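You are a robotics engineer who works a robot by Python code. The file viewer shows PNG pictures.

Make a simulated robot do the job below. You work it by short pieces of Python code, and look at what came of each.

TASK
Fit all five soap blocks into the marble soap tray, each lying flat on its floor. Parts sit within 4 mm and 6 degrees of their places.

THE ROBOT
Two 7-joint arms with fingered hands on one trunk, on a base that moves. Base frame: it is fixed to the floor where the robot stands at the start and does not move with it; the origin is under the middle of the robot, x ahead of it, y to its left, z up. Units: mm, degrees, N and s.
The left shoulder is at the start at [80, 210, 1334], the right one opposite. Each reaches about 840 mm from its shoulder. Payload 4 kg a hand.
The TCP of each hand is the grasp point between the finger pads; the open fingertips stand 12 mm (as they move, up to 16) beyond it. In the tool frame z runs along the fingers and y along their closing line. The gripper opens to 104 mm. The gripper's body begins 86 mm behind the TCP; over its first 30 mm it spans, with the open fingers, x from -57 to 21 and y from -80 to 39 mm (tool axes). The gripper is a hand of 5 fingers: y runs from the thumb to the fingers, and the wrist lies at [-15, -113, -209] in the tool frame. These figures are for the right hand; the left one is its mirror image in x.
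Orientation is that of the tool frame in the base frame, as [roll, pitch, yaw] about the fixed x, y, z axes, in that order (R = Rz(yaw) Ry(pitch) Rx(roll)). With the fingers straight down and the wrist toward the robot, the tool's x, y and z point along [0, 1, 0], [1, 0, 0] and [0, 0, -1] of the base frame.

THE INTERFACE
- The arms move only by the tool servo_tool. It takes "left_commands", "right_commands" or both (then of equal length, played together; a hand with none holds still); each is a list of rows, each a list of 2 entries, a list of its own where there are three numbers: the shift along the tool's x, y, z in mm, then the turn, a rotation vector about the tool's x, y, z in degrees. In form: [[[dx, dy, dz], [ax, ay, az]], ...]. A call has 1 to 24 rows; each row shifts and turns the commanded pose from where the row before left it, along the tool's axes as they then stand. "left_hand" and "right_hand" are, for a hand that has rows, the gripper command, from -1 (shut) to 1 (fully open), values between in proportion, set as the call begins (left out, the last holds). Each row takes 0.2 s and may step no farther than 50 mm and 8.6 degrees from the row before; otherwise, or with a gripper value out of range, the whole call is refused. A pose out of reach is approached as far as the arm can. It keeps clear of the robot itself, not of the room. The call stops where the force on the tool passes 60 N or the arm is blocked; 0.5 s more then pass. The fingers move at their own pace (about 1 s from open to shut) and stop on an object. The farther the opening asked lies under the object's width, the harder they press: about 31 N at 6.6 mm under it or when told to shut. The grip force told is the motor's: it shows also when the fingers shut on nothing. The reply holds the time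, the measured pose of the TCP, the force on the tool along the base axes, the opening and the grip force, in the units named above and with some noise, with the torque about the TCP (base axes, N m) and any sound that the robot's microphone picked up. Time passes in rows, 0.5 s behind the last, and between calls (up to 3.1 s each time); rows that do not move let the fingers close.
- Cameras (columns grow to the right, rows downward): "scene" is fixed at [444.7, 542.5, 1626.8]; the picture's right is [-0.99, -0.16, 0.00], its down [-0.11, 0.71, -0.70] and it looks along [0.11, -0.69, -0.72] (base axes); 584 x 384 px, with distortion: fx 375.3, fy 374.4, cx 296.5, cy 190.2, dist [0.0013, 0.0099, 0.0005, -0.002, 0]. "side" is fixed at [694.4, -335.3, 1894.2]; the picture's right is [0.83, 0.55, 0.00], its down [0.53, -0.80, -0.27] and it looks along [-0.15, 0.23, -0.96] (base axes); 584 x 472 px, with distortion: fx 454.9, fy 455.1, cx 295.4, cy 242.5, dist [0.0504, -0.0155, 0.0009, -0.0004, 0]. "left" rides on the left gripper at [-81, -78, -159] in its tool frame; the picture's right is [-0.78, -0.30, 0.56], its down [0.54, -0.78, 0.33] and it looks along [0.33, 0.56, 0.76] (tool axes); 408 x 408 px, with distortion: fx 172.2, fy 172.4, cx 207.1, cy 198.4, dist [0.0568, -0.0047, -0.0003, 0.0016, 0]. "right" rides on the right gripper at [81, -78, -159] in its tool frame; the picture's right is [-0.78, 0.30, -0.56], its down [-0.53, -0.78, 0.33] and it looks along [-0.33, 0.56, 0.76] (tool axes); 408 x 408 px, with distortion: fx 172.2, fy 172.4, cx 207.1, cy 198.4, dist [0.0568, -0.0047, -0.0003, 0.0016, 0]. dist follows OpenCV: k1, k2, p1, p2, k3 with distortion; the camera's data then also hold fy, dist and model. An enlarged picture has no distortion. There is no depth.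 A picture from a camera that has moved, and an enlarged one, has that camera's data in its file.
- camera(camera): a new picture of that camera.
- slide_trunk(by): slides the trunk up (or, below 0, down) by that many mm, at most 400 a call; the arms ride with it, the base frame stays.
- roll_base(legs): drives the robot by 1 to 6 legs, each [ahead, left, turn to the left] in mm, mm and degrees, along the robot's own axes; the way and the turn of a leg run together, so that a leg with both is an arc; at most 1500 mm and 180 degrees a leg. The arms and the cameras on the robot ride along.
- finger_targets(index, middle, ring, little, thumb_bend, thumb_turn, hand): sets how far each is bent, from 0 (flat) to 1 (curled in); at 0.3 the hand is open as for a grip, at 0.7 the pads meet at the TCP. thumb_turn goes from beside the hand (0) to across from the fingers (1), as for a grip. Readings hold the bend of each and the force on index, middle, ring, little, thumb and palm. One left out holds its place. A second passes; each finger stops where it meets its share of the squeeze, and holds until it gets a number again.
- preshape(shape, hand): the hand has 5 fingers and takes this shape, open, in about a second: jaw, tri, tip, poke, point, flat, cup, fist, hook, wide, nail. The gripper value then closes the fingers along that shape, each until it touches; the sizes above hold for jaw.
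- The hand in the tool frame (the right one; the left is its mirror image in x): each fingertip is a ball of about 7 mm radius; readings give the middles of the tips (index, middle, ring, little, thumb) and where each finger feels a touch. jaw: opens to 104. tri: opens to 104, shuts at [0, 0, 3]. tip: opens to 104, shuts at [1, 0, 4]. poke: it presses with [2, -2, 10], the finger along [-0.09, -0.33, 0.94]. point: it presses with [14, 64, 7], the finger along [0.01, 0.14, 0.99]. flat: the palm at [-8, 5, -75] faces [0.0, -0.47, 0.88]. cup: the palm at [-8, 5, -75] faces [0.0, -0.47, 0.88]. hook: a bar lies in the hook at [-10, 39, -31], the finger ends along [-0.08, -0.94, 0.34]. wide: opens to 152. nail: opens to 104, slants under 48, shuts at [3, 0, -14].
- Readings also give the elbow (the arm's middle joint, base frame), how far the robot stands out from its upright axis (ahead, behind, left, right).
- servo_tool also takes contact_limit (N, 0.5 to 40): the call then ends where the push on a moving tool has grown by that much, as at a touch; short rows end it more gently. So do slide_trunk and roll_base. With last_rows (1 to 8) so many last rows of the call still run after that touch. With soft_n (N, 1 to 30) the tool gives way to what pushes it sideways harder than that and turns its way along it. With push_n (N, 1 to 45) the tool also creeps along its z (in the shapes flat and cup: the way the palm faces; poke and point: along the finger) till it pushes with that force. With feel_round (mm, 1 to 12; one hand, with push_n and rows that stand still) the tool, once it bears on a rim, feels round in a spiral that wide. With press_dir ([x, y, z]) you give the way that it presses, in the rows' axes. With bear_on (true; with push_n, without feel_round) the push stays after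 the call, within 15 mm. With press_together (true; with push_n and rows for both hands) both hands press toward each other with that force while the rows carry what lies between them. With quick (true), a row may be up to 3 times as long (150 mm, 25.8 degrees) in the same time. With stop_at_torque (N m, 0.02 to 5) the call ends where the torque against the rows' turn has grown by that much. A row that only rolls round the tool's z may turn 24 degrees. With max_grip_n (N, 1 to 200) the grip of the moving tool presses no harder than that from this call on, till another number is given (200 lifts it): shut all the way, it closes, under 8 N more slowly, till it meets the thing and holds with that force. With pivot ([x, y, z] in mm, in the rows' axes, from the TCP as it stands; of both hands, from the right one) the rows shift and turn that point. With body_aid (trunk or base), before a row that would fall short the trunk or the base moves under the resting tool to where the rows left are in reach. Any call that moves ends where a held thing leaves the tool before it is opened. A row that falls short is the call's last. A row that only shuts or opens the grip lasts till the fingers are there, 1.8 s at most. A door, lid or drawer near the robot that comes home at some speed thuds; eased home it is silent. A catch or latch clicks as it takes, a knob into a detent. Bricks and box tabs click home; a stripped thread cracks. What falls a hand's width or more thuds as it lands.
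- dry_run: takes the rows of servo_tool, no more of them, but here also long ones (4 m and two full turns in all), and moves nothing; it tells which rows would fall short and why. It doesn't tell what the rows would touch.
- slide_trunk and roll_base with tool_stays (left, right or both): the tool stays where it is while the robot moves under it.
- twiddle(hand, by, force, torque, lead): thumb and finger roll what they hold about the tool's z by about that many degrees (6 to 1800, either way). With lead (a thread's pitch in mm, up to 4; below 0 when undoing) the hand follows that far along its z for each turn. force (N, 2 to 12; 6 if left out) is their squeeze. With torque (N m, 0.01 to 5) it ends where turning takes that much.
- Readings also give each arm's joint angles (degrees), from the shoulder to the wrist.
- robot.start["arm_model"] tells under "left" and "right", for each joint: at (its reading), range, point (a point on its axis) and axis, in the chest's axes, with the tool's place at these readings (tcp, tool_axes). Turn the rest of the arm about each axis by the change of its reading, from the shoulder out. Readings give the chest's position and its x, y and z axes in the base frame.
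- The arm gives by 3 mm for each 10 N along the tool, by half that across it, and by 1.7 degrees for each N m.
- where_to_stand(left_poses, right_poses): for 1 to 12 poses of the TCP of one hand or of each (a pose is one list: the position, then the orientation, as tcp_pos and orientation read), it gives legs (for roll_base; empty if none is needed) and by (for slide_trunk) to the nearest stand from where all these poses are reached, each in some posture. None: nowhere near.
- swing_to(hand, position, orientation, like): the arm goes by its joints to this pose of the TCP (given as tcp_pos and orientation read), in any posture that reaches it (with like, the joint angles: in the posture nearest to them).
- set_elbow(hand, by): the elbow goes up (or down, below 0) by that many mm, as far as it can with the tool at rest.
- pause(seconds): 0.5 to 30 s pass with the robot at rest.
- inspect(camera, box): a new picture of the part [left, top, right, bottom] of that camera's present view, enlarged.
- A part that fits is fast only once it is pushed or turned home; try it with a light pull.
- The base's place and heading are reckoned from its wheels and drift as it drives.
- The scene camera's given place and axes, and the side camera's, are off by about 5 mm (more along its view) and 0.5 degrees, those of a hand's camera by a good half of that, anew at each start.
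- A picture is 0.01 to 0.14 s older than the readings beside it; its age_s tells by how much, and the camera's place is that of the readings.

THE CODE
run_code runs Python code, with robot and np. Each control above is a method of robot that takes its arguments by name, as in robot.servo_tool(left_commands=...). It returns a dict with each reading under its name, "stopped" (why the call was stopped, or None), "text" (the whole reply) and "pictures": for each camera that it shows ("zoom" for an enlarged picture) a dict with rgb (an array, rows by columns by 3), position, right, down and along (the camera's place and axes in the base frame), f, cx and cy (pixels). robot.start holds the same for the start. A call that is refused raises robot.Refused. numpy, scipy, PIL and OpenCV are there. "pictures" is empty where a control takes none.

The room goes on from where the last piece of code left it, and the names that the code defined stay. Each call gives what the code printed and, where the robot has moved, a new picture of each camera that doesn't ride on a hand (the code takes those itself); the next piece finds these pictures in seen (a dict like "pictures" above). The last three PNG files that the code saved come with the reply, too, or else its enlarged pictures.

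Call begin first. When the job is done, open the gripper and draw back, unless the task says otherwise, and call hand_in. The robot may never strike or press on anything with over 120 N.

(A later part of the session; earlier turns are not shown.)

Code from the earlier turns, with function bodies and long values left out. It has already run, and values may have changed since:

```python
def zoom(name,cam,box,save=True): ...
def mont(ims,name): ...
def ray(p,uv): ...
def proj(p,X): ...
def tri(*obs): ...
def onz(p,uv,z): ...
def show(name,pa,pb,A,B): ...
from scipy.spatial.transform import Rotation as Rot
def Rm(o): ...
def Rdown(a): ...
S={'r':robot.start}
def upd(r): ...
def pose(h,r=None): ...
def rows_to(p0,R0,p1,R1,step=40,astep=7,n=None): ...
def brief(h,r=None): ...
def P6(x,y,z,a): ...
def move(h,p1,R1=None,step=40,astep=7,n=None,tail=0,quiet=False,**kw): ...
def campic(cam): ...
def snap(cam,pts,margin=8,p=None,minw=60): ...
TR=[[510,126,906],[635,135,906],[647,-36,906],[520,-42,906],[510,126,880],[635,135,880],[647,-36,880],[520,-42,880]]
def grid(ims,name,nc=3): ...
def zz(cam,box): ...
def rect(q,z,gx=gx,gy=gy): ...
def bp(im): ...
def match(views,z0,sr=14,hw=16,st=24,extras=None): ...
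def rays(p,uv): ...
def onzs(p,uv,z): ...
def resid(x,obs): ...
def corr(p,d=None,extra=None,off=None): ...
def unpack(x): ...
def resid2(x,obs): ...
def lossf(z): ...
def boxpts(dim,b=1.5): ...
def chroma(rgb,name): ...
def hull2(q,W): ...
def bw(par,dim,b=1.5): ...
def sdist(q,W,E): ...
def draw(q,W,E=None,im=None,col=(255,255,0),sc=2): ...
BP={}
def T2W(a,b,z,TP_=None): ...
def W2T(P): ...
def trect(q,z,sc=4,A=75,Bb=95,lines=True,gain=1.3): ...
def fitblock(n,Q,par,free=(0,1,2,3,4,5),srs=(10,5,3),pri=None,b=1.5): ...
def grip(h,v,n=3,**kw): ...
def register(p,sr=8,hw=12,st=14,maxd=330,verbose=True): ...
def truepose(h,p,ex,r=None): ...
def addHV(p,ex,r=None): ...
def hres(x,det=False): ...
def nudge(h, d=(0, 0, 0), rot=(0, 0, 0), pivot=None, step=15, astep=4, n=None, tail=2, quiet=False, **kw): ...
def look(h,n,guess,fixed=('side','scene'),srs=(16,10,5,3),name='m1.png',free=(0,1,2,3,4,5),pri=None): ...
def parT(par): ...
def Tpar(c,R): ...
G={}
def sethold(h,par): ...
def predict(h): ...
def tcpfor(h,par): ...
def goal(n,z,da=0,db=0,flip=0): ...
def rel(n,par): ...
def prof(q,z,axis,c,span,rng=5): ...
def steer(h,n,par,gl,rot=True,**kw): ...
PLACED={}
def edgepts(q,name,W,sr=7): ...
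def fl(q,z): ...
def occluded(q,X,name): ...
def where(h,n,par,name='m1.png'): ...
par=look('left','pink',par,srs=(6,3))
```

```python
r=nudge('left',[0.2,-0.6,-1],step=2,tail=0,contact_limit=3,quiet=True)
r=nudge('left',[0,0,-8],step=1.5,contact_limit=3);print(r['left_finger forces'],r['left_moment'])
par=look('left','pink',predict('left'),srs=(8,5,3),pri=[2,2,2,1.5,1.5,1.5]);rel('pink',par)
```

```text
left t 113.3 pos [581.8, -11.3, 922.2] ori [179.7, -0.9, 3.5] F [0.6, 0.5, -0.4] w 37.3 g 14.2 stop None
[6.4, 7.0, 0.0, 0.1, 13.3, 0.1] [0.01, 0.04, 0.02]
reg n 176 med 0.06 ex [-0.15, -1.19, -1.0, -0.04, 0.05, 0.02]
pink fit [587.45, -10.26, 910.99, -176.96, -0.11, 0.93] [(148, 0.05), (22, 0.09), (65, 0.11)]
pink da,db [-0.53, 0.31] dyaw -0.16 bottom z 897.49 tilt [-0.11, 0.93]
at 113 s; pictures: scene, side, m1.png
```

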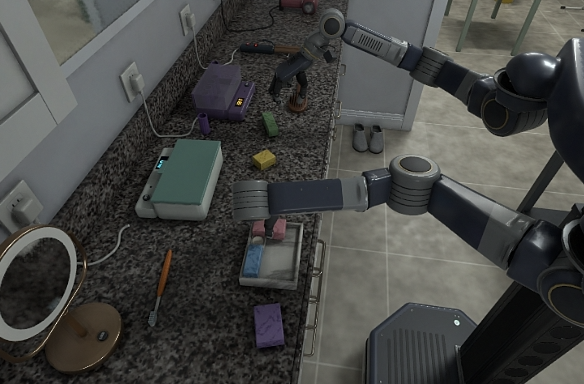

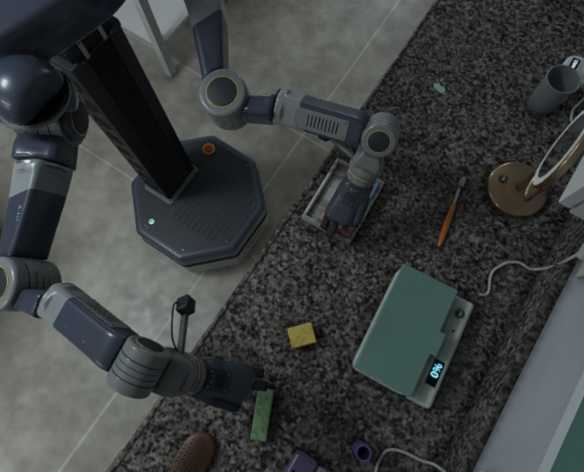

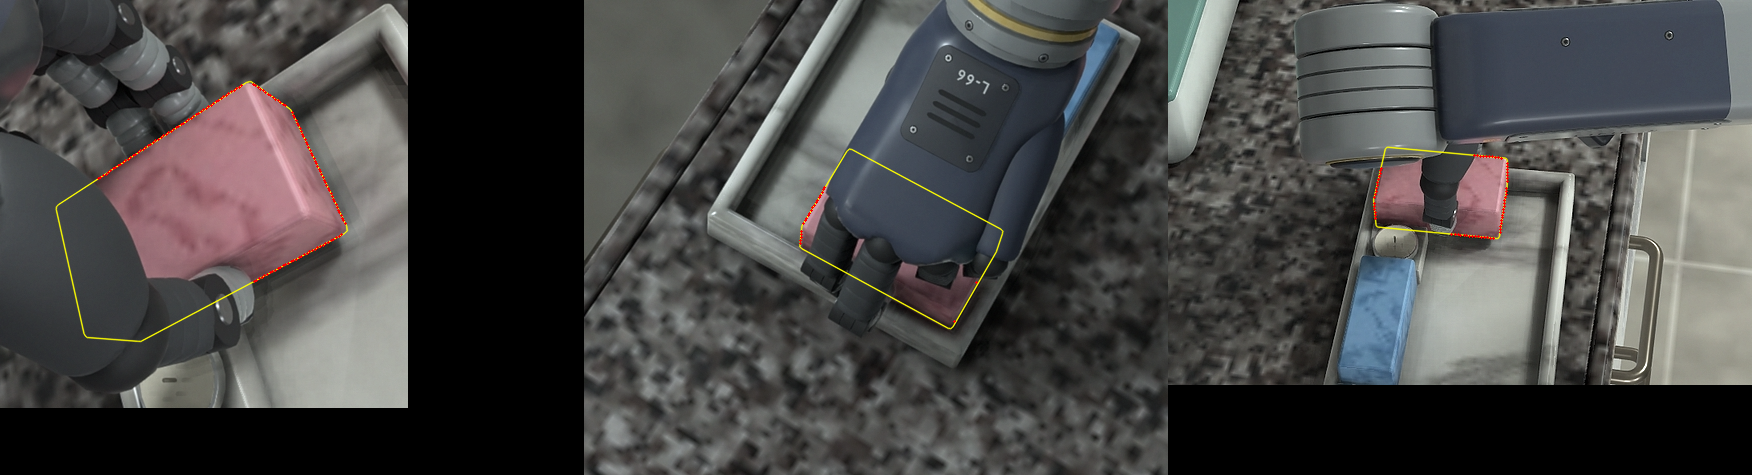

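```python
sethold('left',par)
r=nudge('left',[0.9,0,-6],step=1.2,contact_limit=3)
par=look('left','pink',predict('left'),srs=(8,5,3),pri=[2,2,2,1.5,1.5,1.5]);rel('pink',par)
if par[2]-13.5<896:
    r=grip('left',0.05,n=3);brief('left')
    nudge('left',[0,0,40],step=10,contact_limit=5)
    move('left',[620,120,1000],-40,step=25)
    par=look('left','pink',goal('pink',904.2),srs=(10,6,3),pri=[2,2,3,1,1,1]);rel('pink',par);PLACED['pink']=par.copy()
    q=corr(snap('left',TR,p=S['p']),extra=S['ex']);qs=corr(snap('side',TR,p=robot.start['pictures']['side']))
    grid([trect(q,902.5),trect(qs,902.5)],'m2.png',2)
```

```text
left t 115.5 pos [583.3, -11.3, 918.5] ori [179.7, -0.9, 3.5] F [0.8, -0.2, -0.1] w 37.1 g 13.8 stop stopped in row 8 (left hand): the force on the tool changed by as much as was asked; the commanded pose now lies on the row's line, as far along as the tool got
reg n 175 med 0.06 ex [0.29, -1.14, 0.37, -0.07, -0.09, -0.07]
pink fit [587.78, -10.7, 906.95, -176.92, -0.48, 0.81] [(151, 0.06), (17, 0.13), (62, 0.12)]
pink da,db [-0.22, -0.15] dyaw -0.12 bottom z 893.45 tilt [-0.48, 0.81]
left t 117.2 pos [583.3, -11.5, 918.6] ori [179.8, -0.9, 3.5] F [-0.7, 0.9, -0.3] w 54.6 g 0.1 stop None
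left t 119.4 pos [583.4, -11.8, 957.0] ori [179.8, -0.9, 3.5] F [0.2, 0.2, 0.2] w 54.6 g 0.1 stop None
left t 121.3 pos [618.4, 119.8, 999.0] ori [179.7, 0.2, 50.2] F [0.3, 0.1, -0.7] w 54.6 g 0.0 stop None
reg n 357 med 0.05 ex [-0.27, 0.43, -0.41, -0.05, -0.02, 0.01]
pink fit [587.45, -10.31, 904.64, 2.52, 0.33, -0.17] [(208, 0.06), (117, 0.04), (1, 0.17)]
pink da,db [-0.53, 0.26] dyaw -0.68 bottom z 891.14 tilt [0.33, -0.17]
at 121 s; pictures: scene, side, m1.png, m2.png
```

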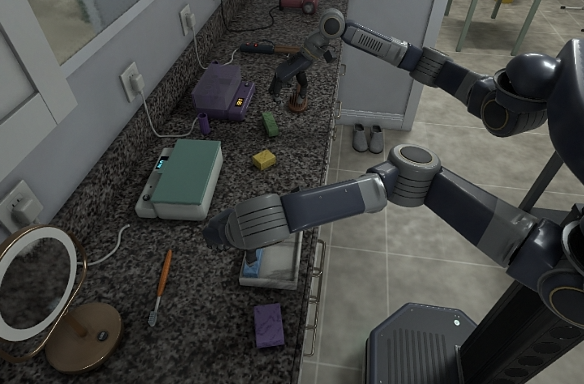

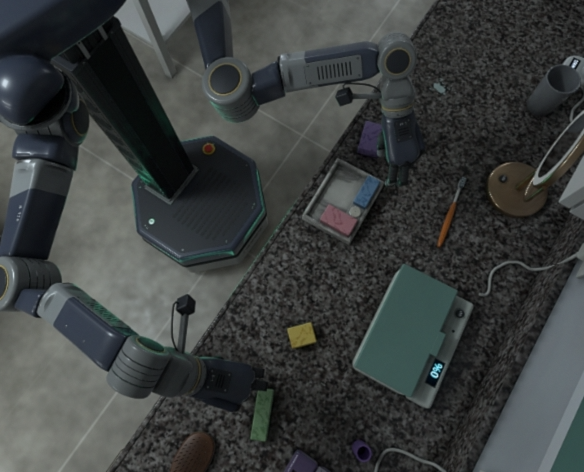

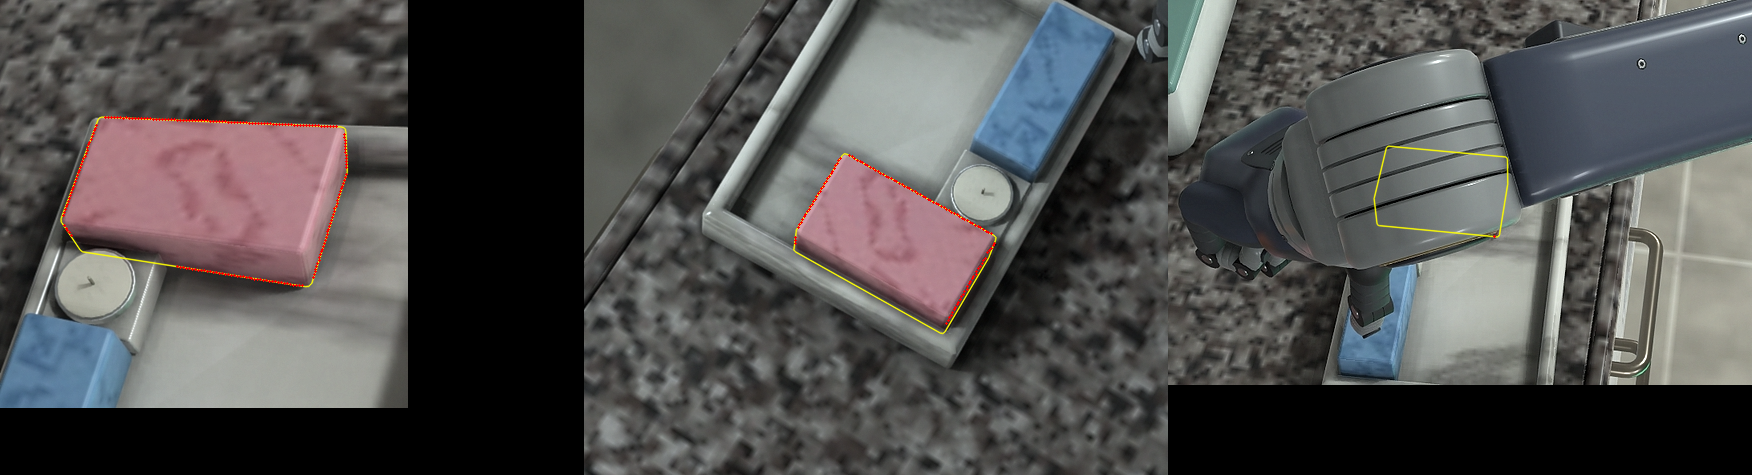

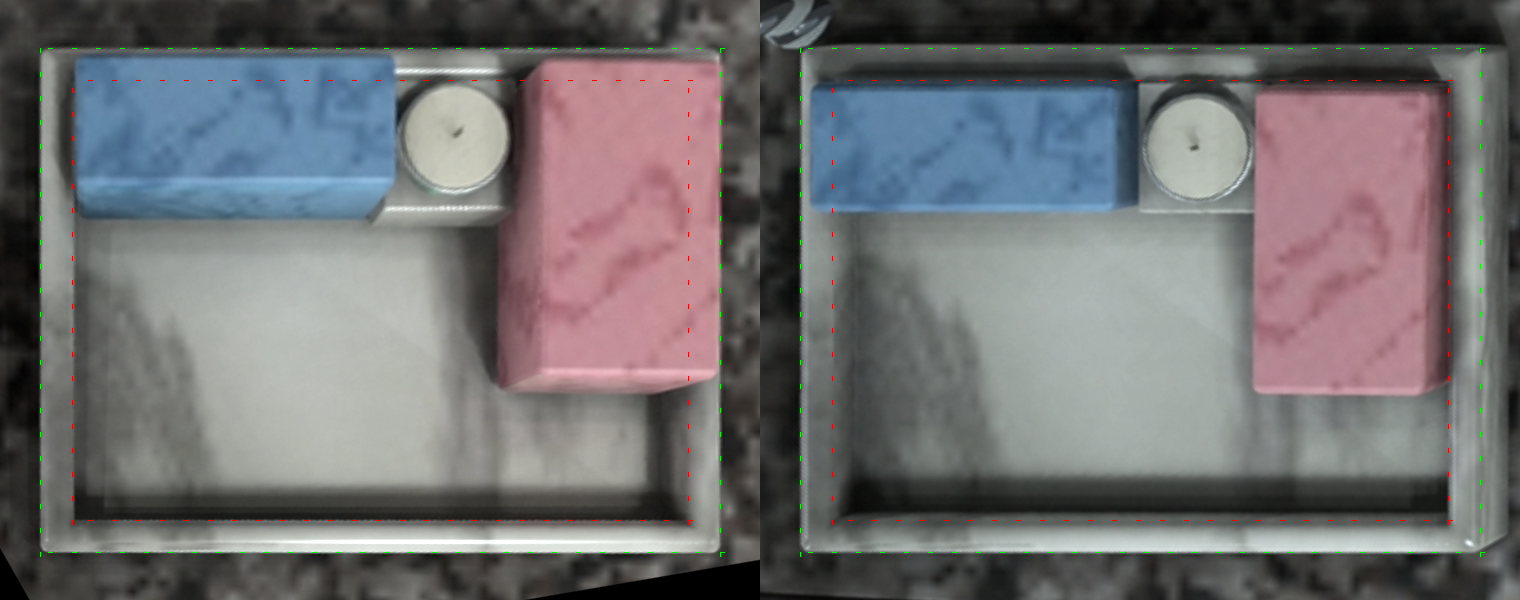

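```python
grip('left',0.48,n=1)
move('left',[543.4,216.8,990],17,step=25,tail=0)
move('left',[543.4,216.8,935],17,step=15,tail=3);print(S['r']['left_elbow'],S['r']['left_joint angles'])
P,R=where('left','purple',BP['purple'])
nudge('left',[543.8-P[0],217-P[1],904-P[2]],step=8,contact_limit=4)
P,R=where('left','purple',BP['purple'],'m2.png')
```

```text
left t 124.3 pos [544.2, 218.0, 993.7] ori [-180.0, -0.1, 106.9] F [0.6, 0.0, 0.4] w 75.9 g 0.1 stop None
left t 125.8 pos [543.3, 219.3, 932.8] ori [-179.9, -0.1, 106.8] F [0.1, -0.3, 0.2] w 75.9 g 0.1 stop None
[242.6, -34.6, 1095.0] [-52.2, 75.3, 84.0, 101.6, -57.0, -66.9, -33.5]
reg n 192 med 0.06 ex [0.39, 0.29, -0.66, -0.03, 0.09, 0.02]
true tcp [542.6 218.5 932.8] [-179.8   -0.   106.8]
left t 127.6 pos [543.5, 214.0, 905.3] ori [-179.9, -0.1, 106.8] F [1.0, 0.0, 0.4] w 75.9 g 0.0 stop None
reg n 165 med 0.05 ex [-0.21, -0.22, -0.52, -0.01, 0.0, -0.05]
true tcp [543.4 213.8 905.9] [-179.9   -0.1  106.8]
at 128 s; pictures: scene, side, m1.png, m2.png
```

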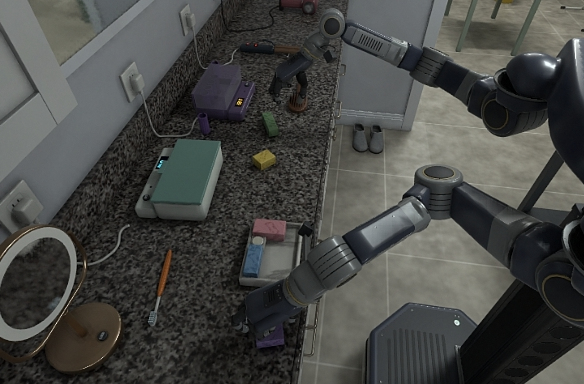

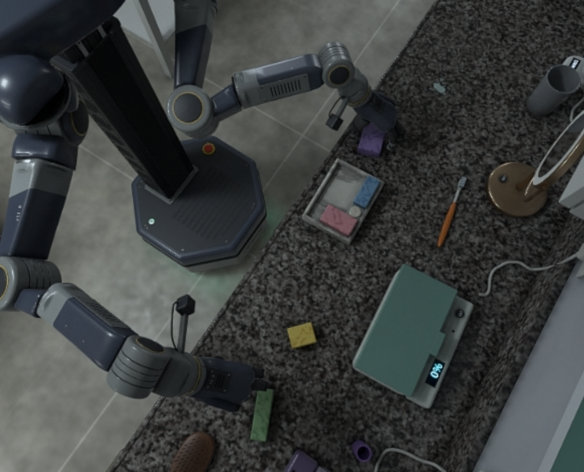

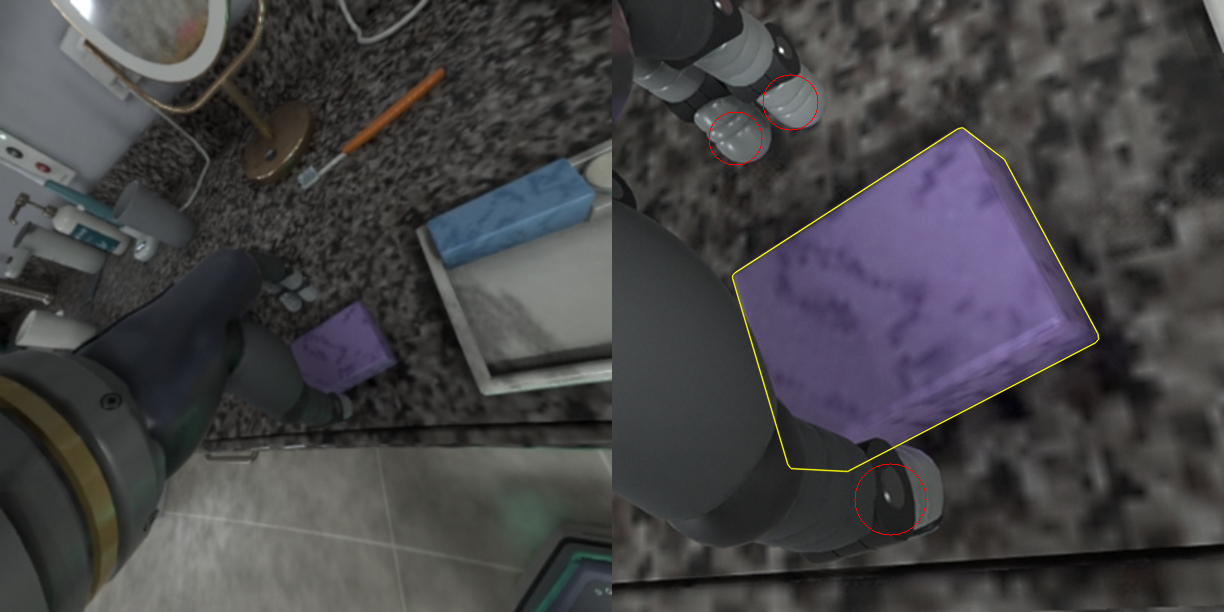

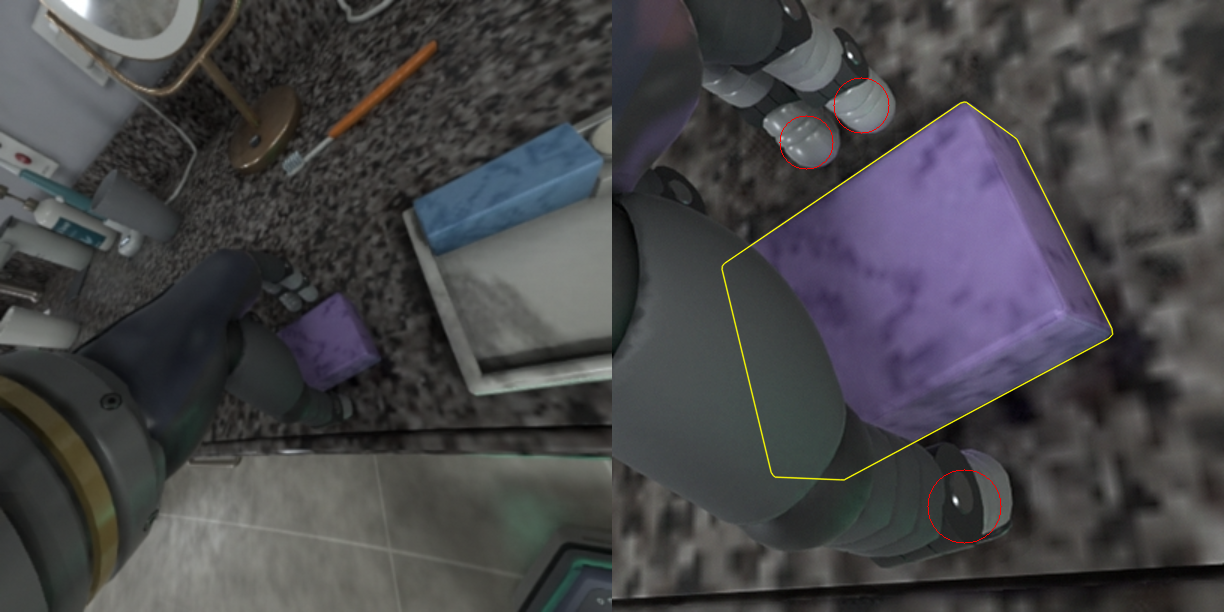

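```python
nudge('left',[0,2.0,-1.3],step=8)
r=grip('left',-1,n=1,max_grip_n=16);brief('left');print(r['left_finger forces'],r['left_fingertips'])
upd(robot.pause(seconds=0.5))
r=nudge('left',[0,0,25],step=8);print(r['left_finger forces'],r['left_fingertips'])
par=look('left','purple',BP['purple']+[0,0,25,0,0,0]);sethold('left',par);print(G['left'])
P,R=tcpfor('left',goal('purple',965,flip=-180));print(P,Rot.from_matrix(R).as_euler('xyz',degrees=True))
p0,R0=pose('left');print(robot.dry_run(left_commands=rows_to(p0,R0,P,R,n=20))['text'])
```

```text
left t 128.3 pos [545.3, 217.9, 903.5] ori [180.0, 0.0, 106.8] F [0.1, 0.2, 0.1] w 75.9 g 0.1 stop None
left t 129.8 pos [545.1, 217.8, 903.5] ori [-180.0, -0.1, 106.8] F [-0.1, 0.6, 0.1] w 49.9 g 16.0 stop None
[4.2, 2.7, 0.1, 0.0, 7.0, 0.0] [[-8.5, 30.2, 4.0], [7.7, 31.1, 3.1], [24.7, -7.6, -57.8], [36.1, -8.1, -62.9], [0.5, -34.3, 3.3]]
left t 131.7 pos [544.4, 219.2, 928.7] ori [-180.0, -0.1, 106.8] F [-0.5, 0.5, -1.7] w 46.0 g 15.8 stop None
[8.1, 7.4, 0.0, 0.0, 15.6, 0.0] [[-8.7, 28.8, 5.2], [9.0, 30.0, 4.5], [25.7, -5.2, -65.2], [36.6, -4.5, -71.1], [0.5, -34.3, 3.3]]
reg n 185 med 0.05 ex [1.0, 0.92, 0.14, -0.09, -0.22, -0.07]
purple fit [542.59, 218.08, 916.76, -73.74, 0.41, -1.02] [(160, 0.08), (100, 0.09), (69, 0.09)]
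(array([-0.6, -2.1, 11.9]), array([[-1., -0.,  0.],
       [-0.,  1., -0.],
       [-0., -0., -1.]]))
[549.7  89.8 976.9] [-179.6   -1.1    3.7]
every row is in reach
left fingertips at the last pose, as now bent (base frame): [[544.0, 59.0, 972.0], [562.0, 59.0, 973.0], [575.0, 94.0, 1042.0], [586.0, 95.0, 1048.0], [548.0, 122.0, 974.0]]
at 132 s; pictures: scene, side, m1.png
```

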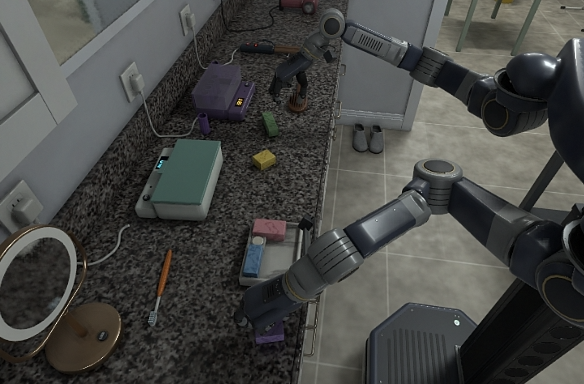

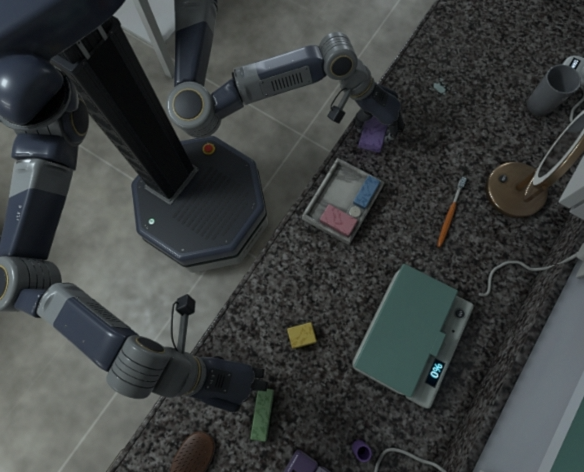

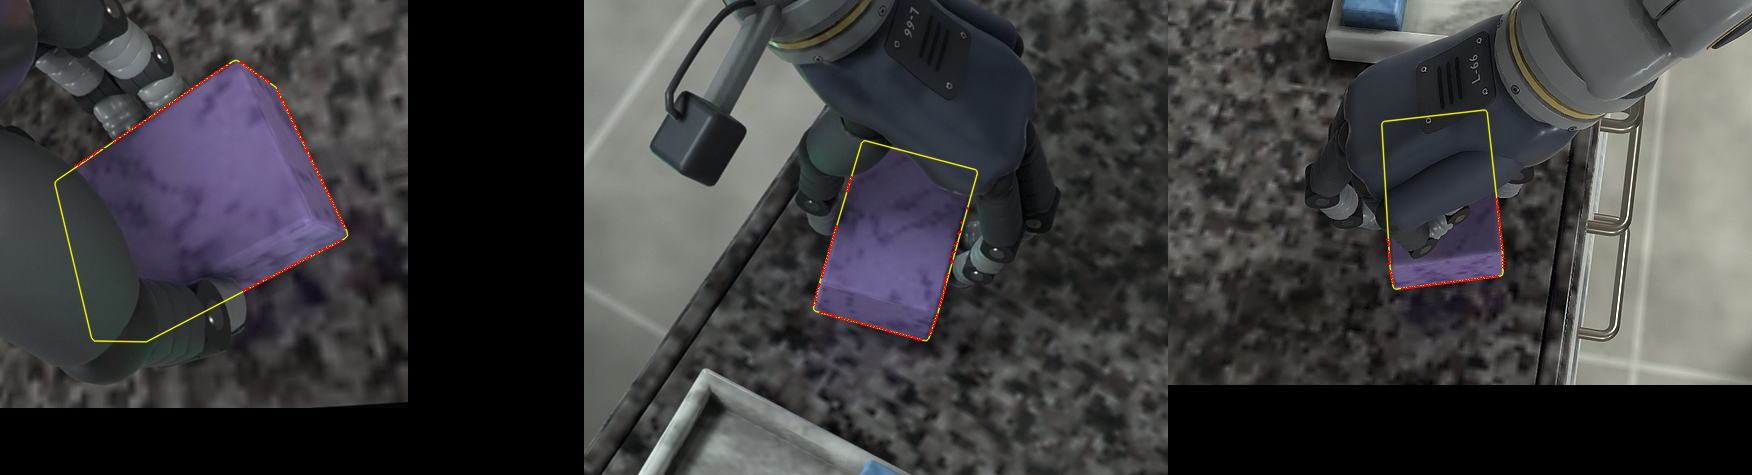

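```python
nudge('left',[0,0,50],step=20,tail=0)
P,R=tcpfor('left',goal('purple',967,flip=-180));move('left',P,R,step=25,astep=5.2,tail=1)
P,R=tcpfor('left',goal('purple',942,da=0.6,db=-2,flip=-180));move('left',P,R,step=10,tail=3)
print(S['r']['left_elbow'],S['r']['left_joint angles'])
par=look('left','purple',predict('left'));rel('purple',par);sethold('left',par)
steer('left','purple',par,goal('purple',934,da=0.6,db=-2),contact_limit=3)
par=look('left','purple',predict('left'),srs=(10,5,3));rel('purple',par);sethold('left',par)
```

```text
left t 132.8 pos [545.5, 217.9, 976.8] ori [179.9, -0.1, 106.8] F [-0.2, -0.8, -1.7] w 46.3 g 15.9 stop None
left t 137.4 pos [549.8, 90.2, 980.0] ori [-179.7, -0.7, 3.9] F [-0.8, 0.5, -1.3] w 45.6 g 15.4 stop None
left t 138.7 pos [548.5, 85.1, 954.8] ori [-179.6, -1.2, 4.0] F [-0.4, 0.1, -0.8] w 45.6 g 15.8 stop None
[310.9, 16.7, 1158.8] [-36.1, 87.1, 87.6, 69.9, -52.8, -107.3, -114.6]
reg n 104 med 0.07 ex [0.38, 0.13, -0.95, -0.05, 0.11, 0.06]
purple fit [551.54, 87.88, 943.91, -176.74, 0.14, 1.01] [(147, 0.06), (52, 0.08), (85, 0.11)]
purple da,db [2.09, -4.19] dyaw 0.06 bottom z 930.41 tilt [0.14, 1.01]
left t 139.9 pos [549.1, 89.5, 944.3] ori [-179.7, -0.7, 3.9] F [0.1, 0.2, -0.6] w 45.9 g 15.9 stop None
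reg n 101 med 0.07 ex [-0.98, -0.64, 0.23, 0.01, 0.01, -0.03]
purple fit [550.76, 90.77, 934.17, -175.99, 0.61, 0.82] [(150, 0.06), (58, 0.09), (83, 0.11)]
purple da,db [1.48, -1.26] dyaw 0.81 bottom z 920.67 tilt [0.61, 0.82]
at 140 s; pictures: scene, side, m1.png
```

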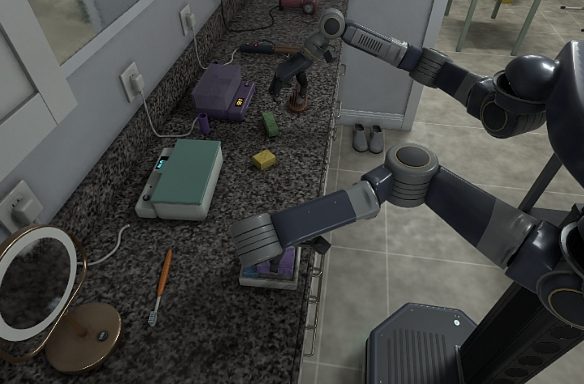

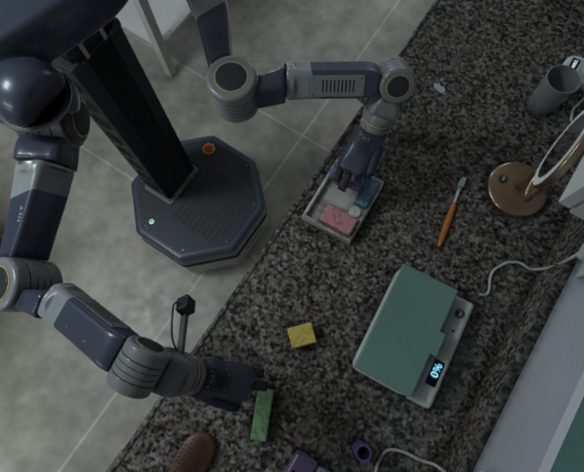

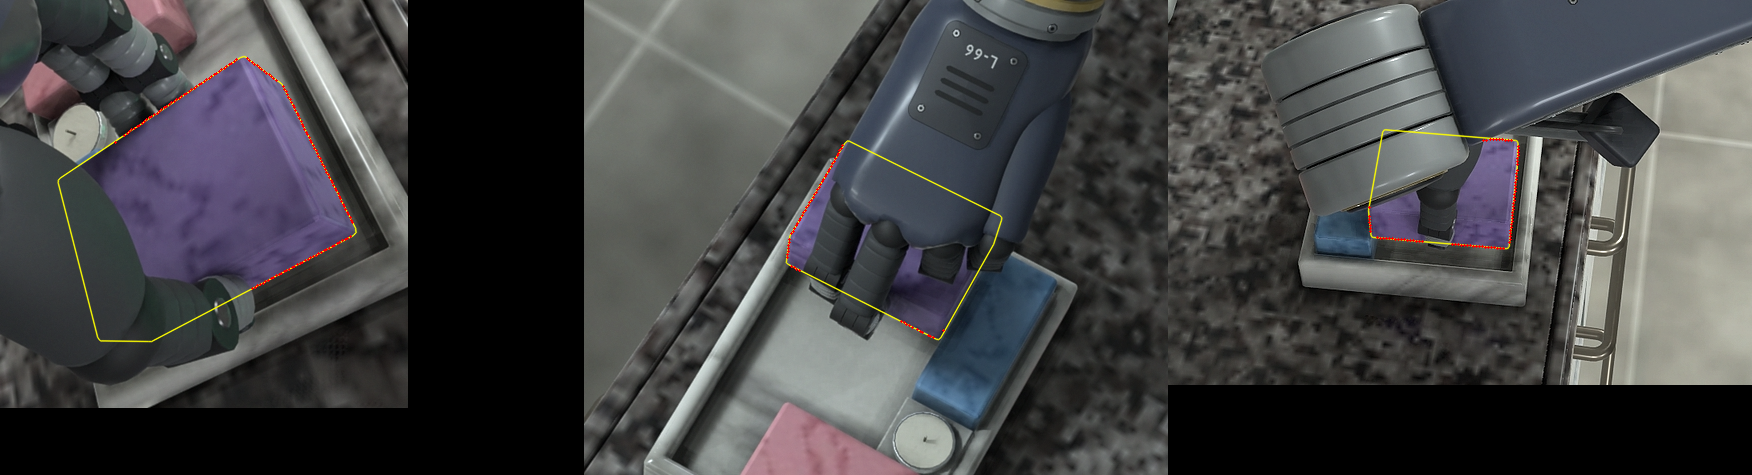

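```python
nudge('left',[-1.7,-0.8,0],rot=[0,0,-0.5],step=2,tail=0,contact_limit=3,quiet=True)
nudge('left',[0,0,-12.5],step=2,contact_limit=3)
par=look('left','purple',predict('left'),srs=(10,5,3));rel('purple',par);sethold('left',par)
```

```text
left t 142.5 pos [547.1, 88.5, 931.6] ori [-179.5, -0.5, 3.3] F [0.3, -0.5, -1.7] w 45.9 g 16.2 stop None
reg n 92 med 0.08 ex [-0.39, -0.18, 0.21, 0.02, 0.02, -0.14]
purple fit [548.29, 89.7, 921.18, -176.16, -0.85, 0.8] [(148, 0.04), (45, 0.07), (80, 0.05)]
purple da,db [-1.05, -2.2] dyaw 0.64 bottom z 907.68 tilt [-0.85, 0.8]
at 143 s; pictures: scene, side, m1.png
```

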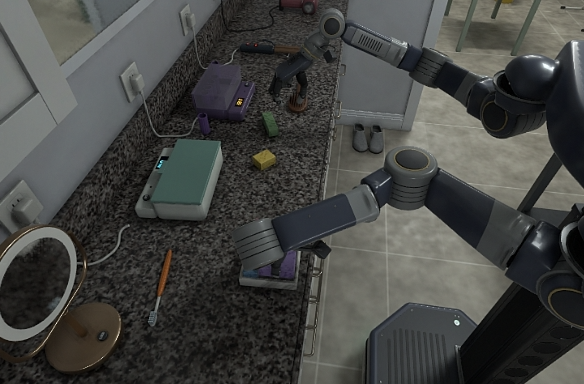

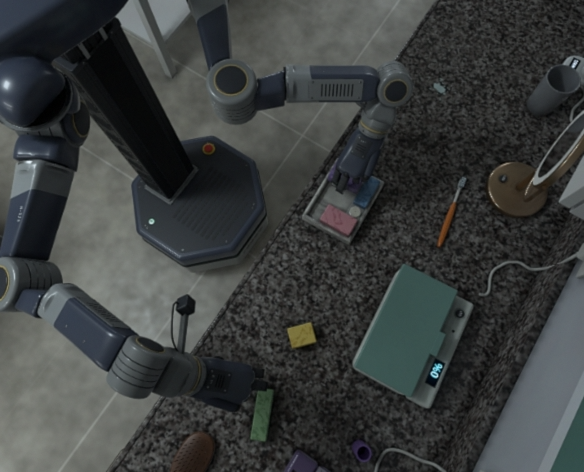

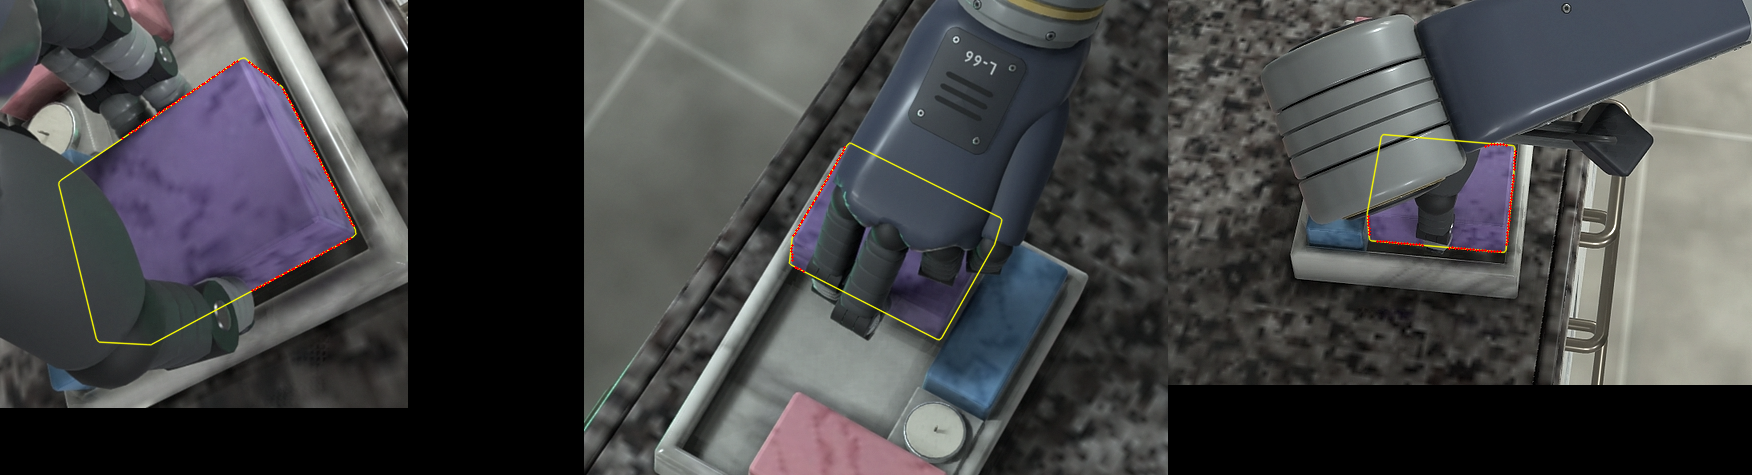

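```python
nudge('left',[1.9,0.3,0],step=1,tail=1,contact_limit=3,quiet=True)
nudge('left',[0,0,-10],step=1.5,contact_limit=3)
par=look('left','purple',predict('left'),srs=(10,5,3),pri=[2,2,2,1.5,1.5,1.5]);rel('purple',par);sethold('left',par)
```

```text
left t 145.3 pos [548.7, 89.0, 921.5] ori [-179.5, -0.5, 3.4] F [-0.9, 0.2, -0.9] w 45.8 g 15.9 stop None
reg n 84 med 0.08 ex [-0.16, -0.28, -0.75, 0.04, -0.03, 0.05]
purple fit [550.74, 89.93, 910.38, -176.55, 6.63, 1.88] [(88, 0.06), (39, 0.18), (38, 0.16)]
purple da,db [1.41, -2.11] dyaw 0.25 bottom z 896.88 tilt [6.63, 1.88]
at 145 s; pictures: scene, side, m1.png
```

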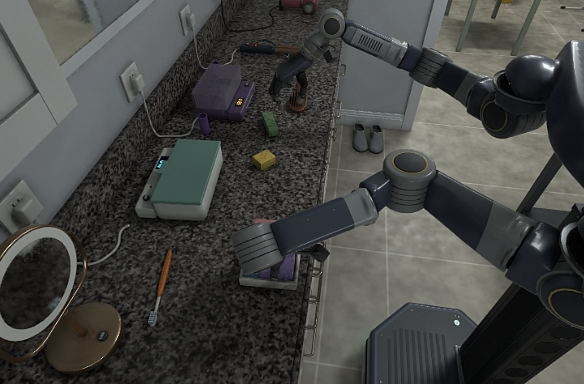

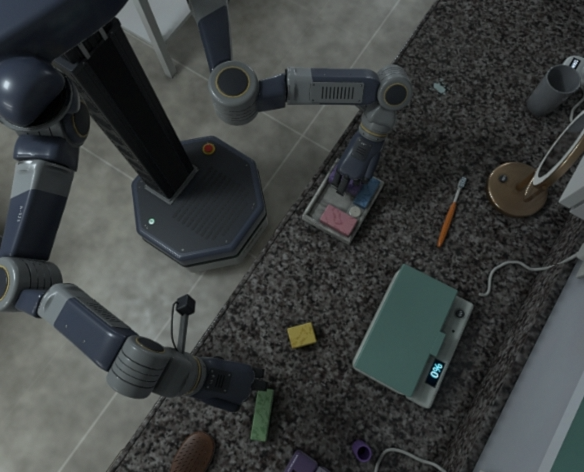

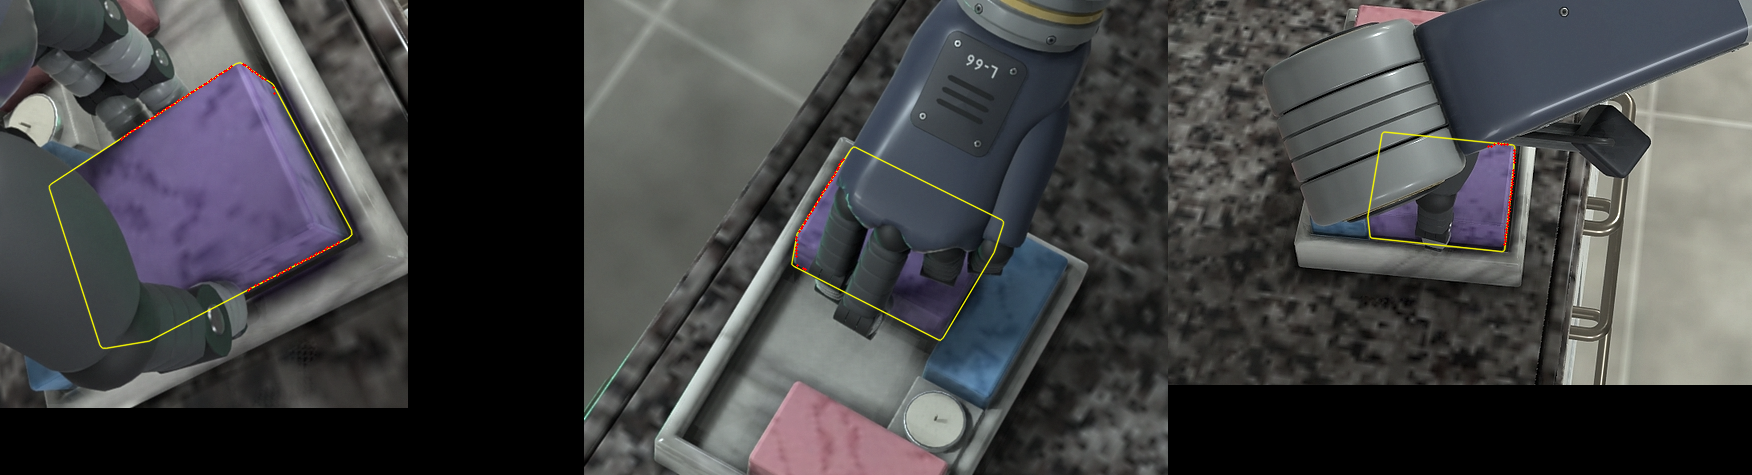

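```python
nudge('left',[-0.6,0,-2.5],step=1,tail=1,contact_limit=3)
nudge('left',[-0.2,3.2,0],step=0.7,tail=1,contact_limit=2.5)
r=grip('left',0.27,n=3);brief('left')
nudge('left',[0,0,40],step=10,contact_limit=5)
move('left',[600,190,1000],-30,step=25)
par=look('left','purple',goal('purple',904.2),srs=(10,6,3),pri=[2,2,3,1,1,1]);rel('purple',par);PLACED['purple']=par.copy()
q=corr(snap('left',TR,p=S['p']),extra=S['ex']);qs=corr(snap('side',TR,p=robot.start['pictures']['side']))
grid([trect(q,902.5),trect(qs,902.5)],'m2.png',2)
```

```text
left t 146.3 pos [548.2, 88.7, 922.2] ori [-179.5, -0.5, 3.4] F [-0.9, 0.0, -1.2] w 45.8 g 16.4 stop None
left t 147.7 pos [547.4, 91.4, 919.4] ori [-179.6, -0.5, 3.3] F [-0.1, -1.7, -2.1] w 45.8 g 16.1 stop None
left t 149.4 pos [547.8, 90.8, 920.1] ori [-179.5, -0.5, 3.3] F [-0.3, -0.1, -0.4] w 67.4 g 0.1 stop None
left t 151.6 pos [547.7, 91.9, 960.3] ori [-179.5, -0.5, 3.4] F [-0.1, 0.7, 0.8] w 67.4 g 0.0 stop None
left t 153.8 pos [601.7, 190.3, 1000.9] ori [179.9, 0.1, 59.8] F [0.1, 0.1, 0.2] w 67.7 g 0.1 stop None
reg n 294 med 0.06 ex [0.39, -0.85, 0.46, 0.01, -0.03, -0.04]
purple fit [551.85, 92.59, 904.55, 3.15, -0.07, -0.25] [(145, 0.05), (135, 0.14), (2, 1.44)]
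purple da,db [2.67, 0.49] dyaw -0.05 bottom z 891.05 tilt [-0.07, -0.25]
at 154 s; pictures: scene, side, m1.png, m2.png
```

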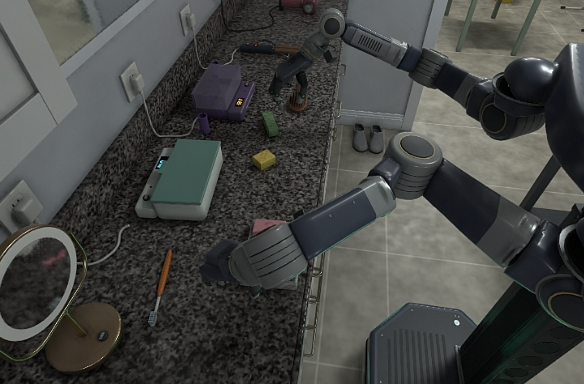

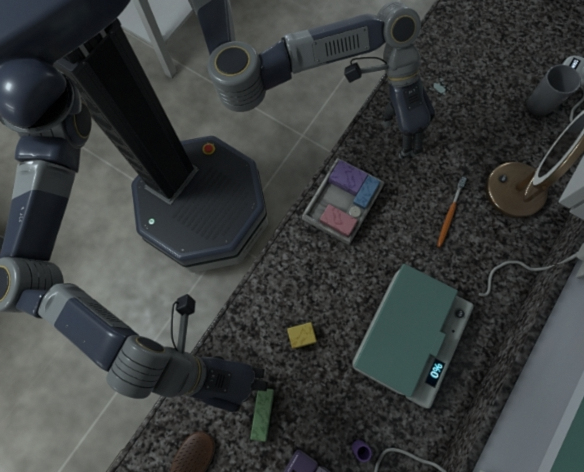

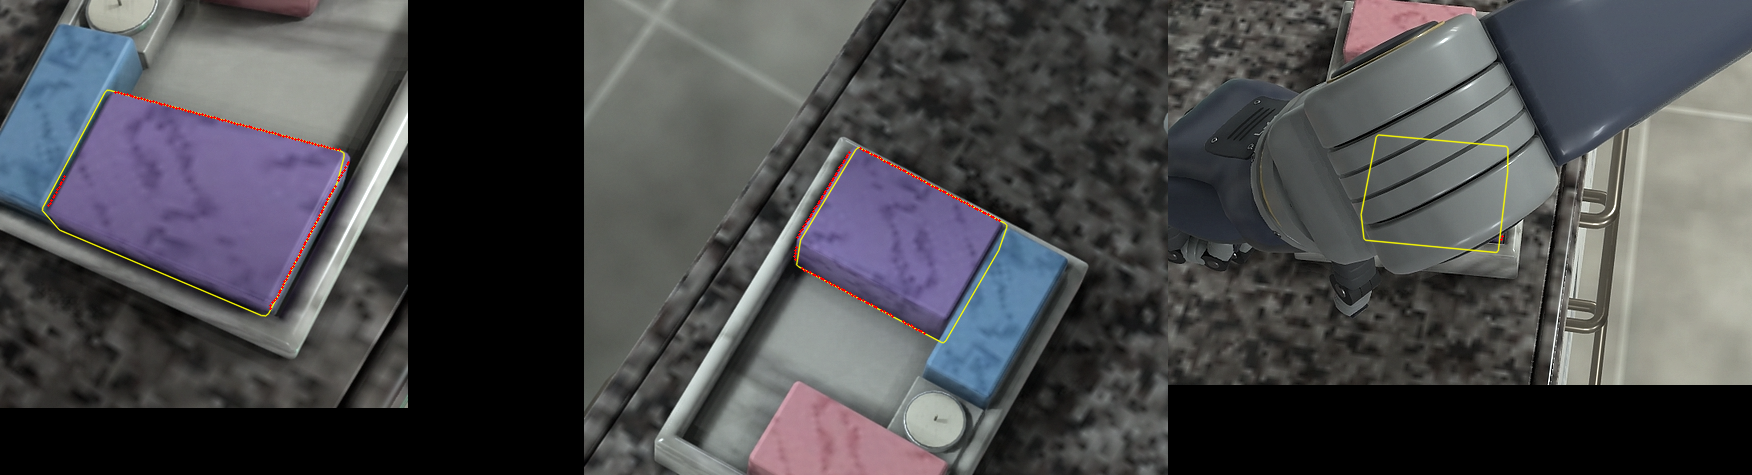

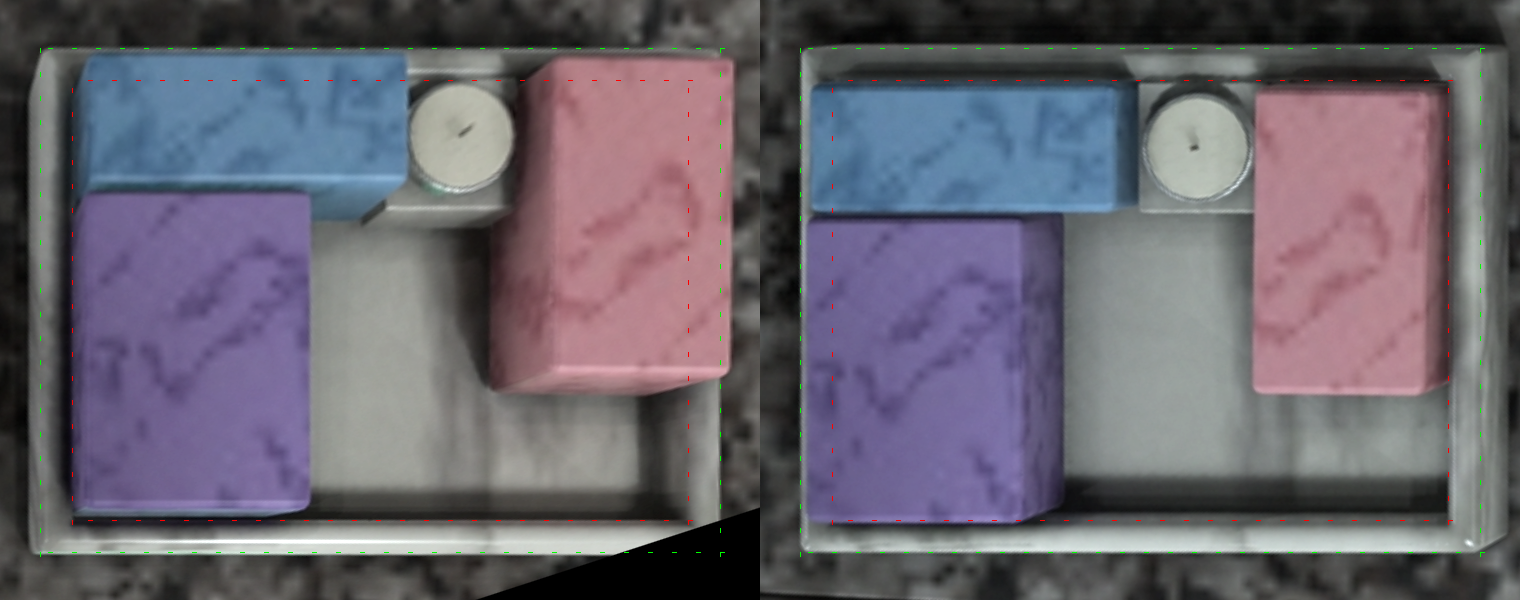

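```python
move('left',[500,370,1060],-20,step=35)
grip('right',0.1,n=1)
move('right',[670.3,-434.4,965],25.5,step=20,tail=3);print(S['r']['right_elbow'],S['r']['right_joint angles'])
P,R=where('right','green',BP['green'])
z=zz('side',[180,340,380,472]);z2=zz('scene',[180,50,340,170]);grid([z['rgb'],z2['rgb']],'m2.png',2)
```

```text
left t 155.8 pos [498.2, 370.6, 1058.6] ori [-179.8, -0.3, 69.9] F [-0.3, -0.6, 0.4] w 67.7 g 0.1 stop None
right t 158.3 pos [669.8, -433.4, 964.9] ori [179.8, -0.1, 115.2] F [0.2, -0.4, -0.2] w 56.2 g 0.0 stop None
[282.9, -429.0, 1121.9] [43.9, 82.6, -60.3, 31.8, 85.8, -70.7, -44.0]
reg n 303 med 0.06 ex [-0.09, -2.17, 0.01, 0.0, -0.04, -0.02]
true tcp [ 670.7 -431.5  965.5] [179.8  -0.1 115.2]
at 158 s; pictures: scene, side, m1.png, m2.png
```

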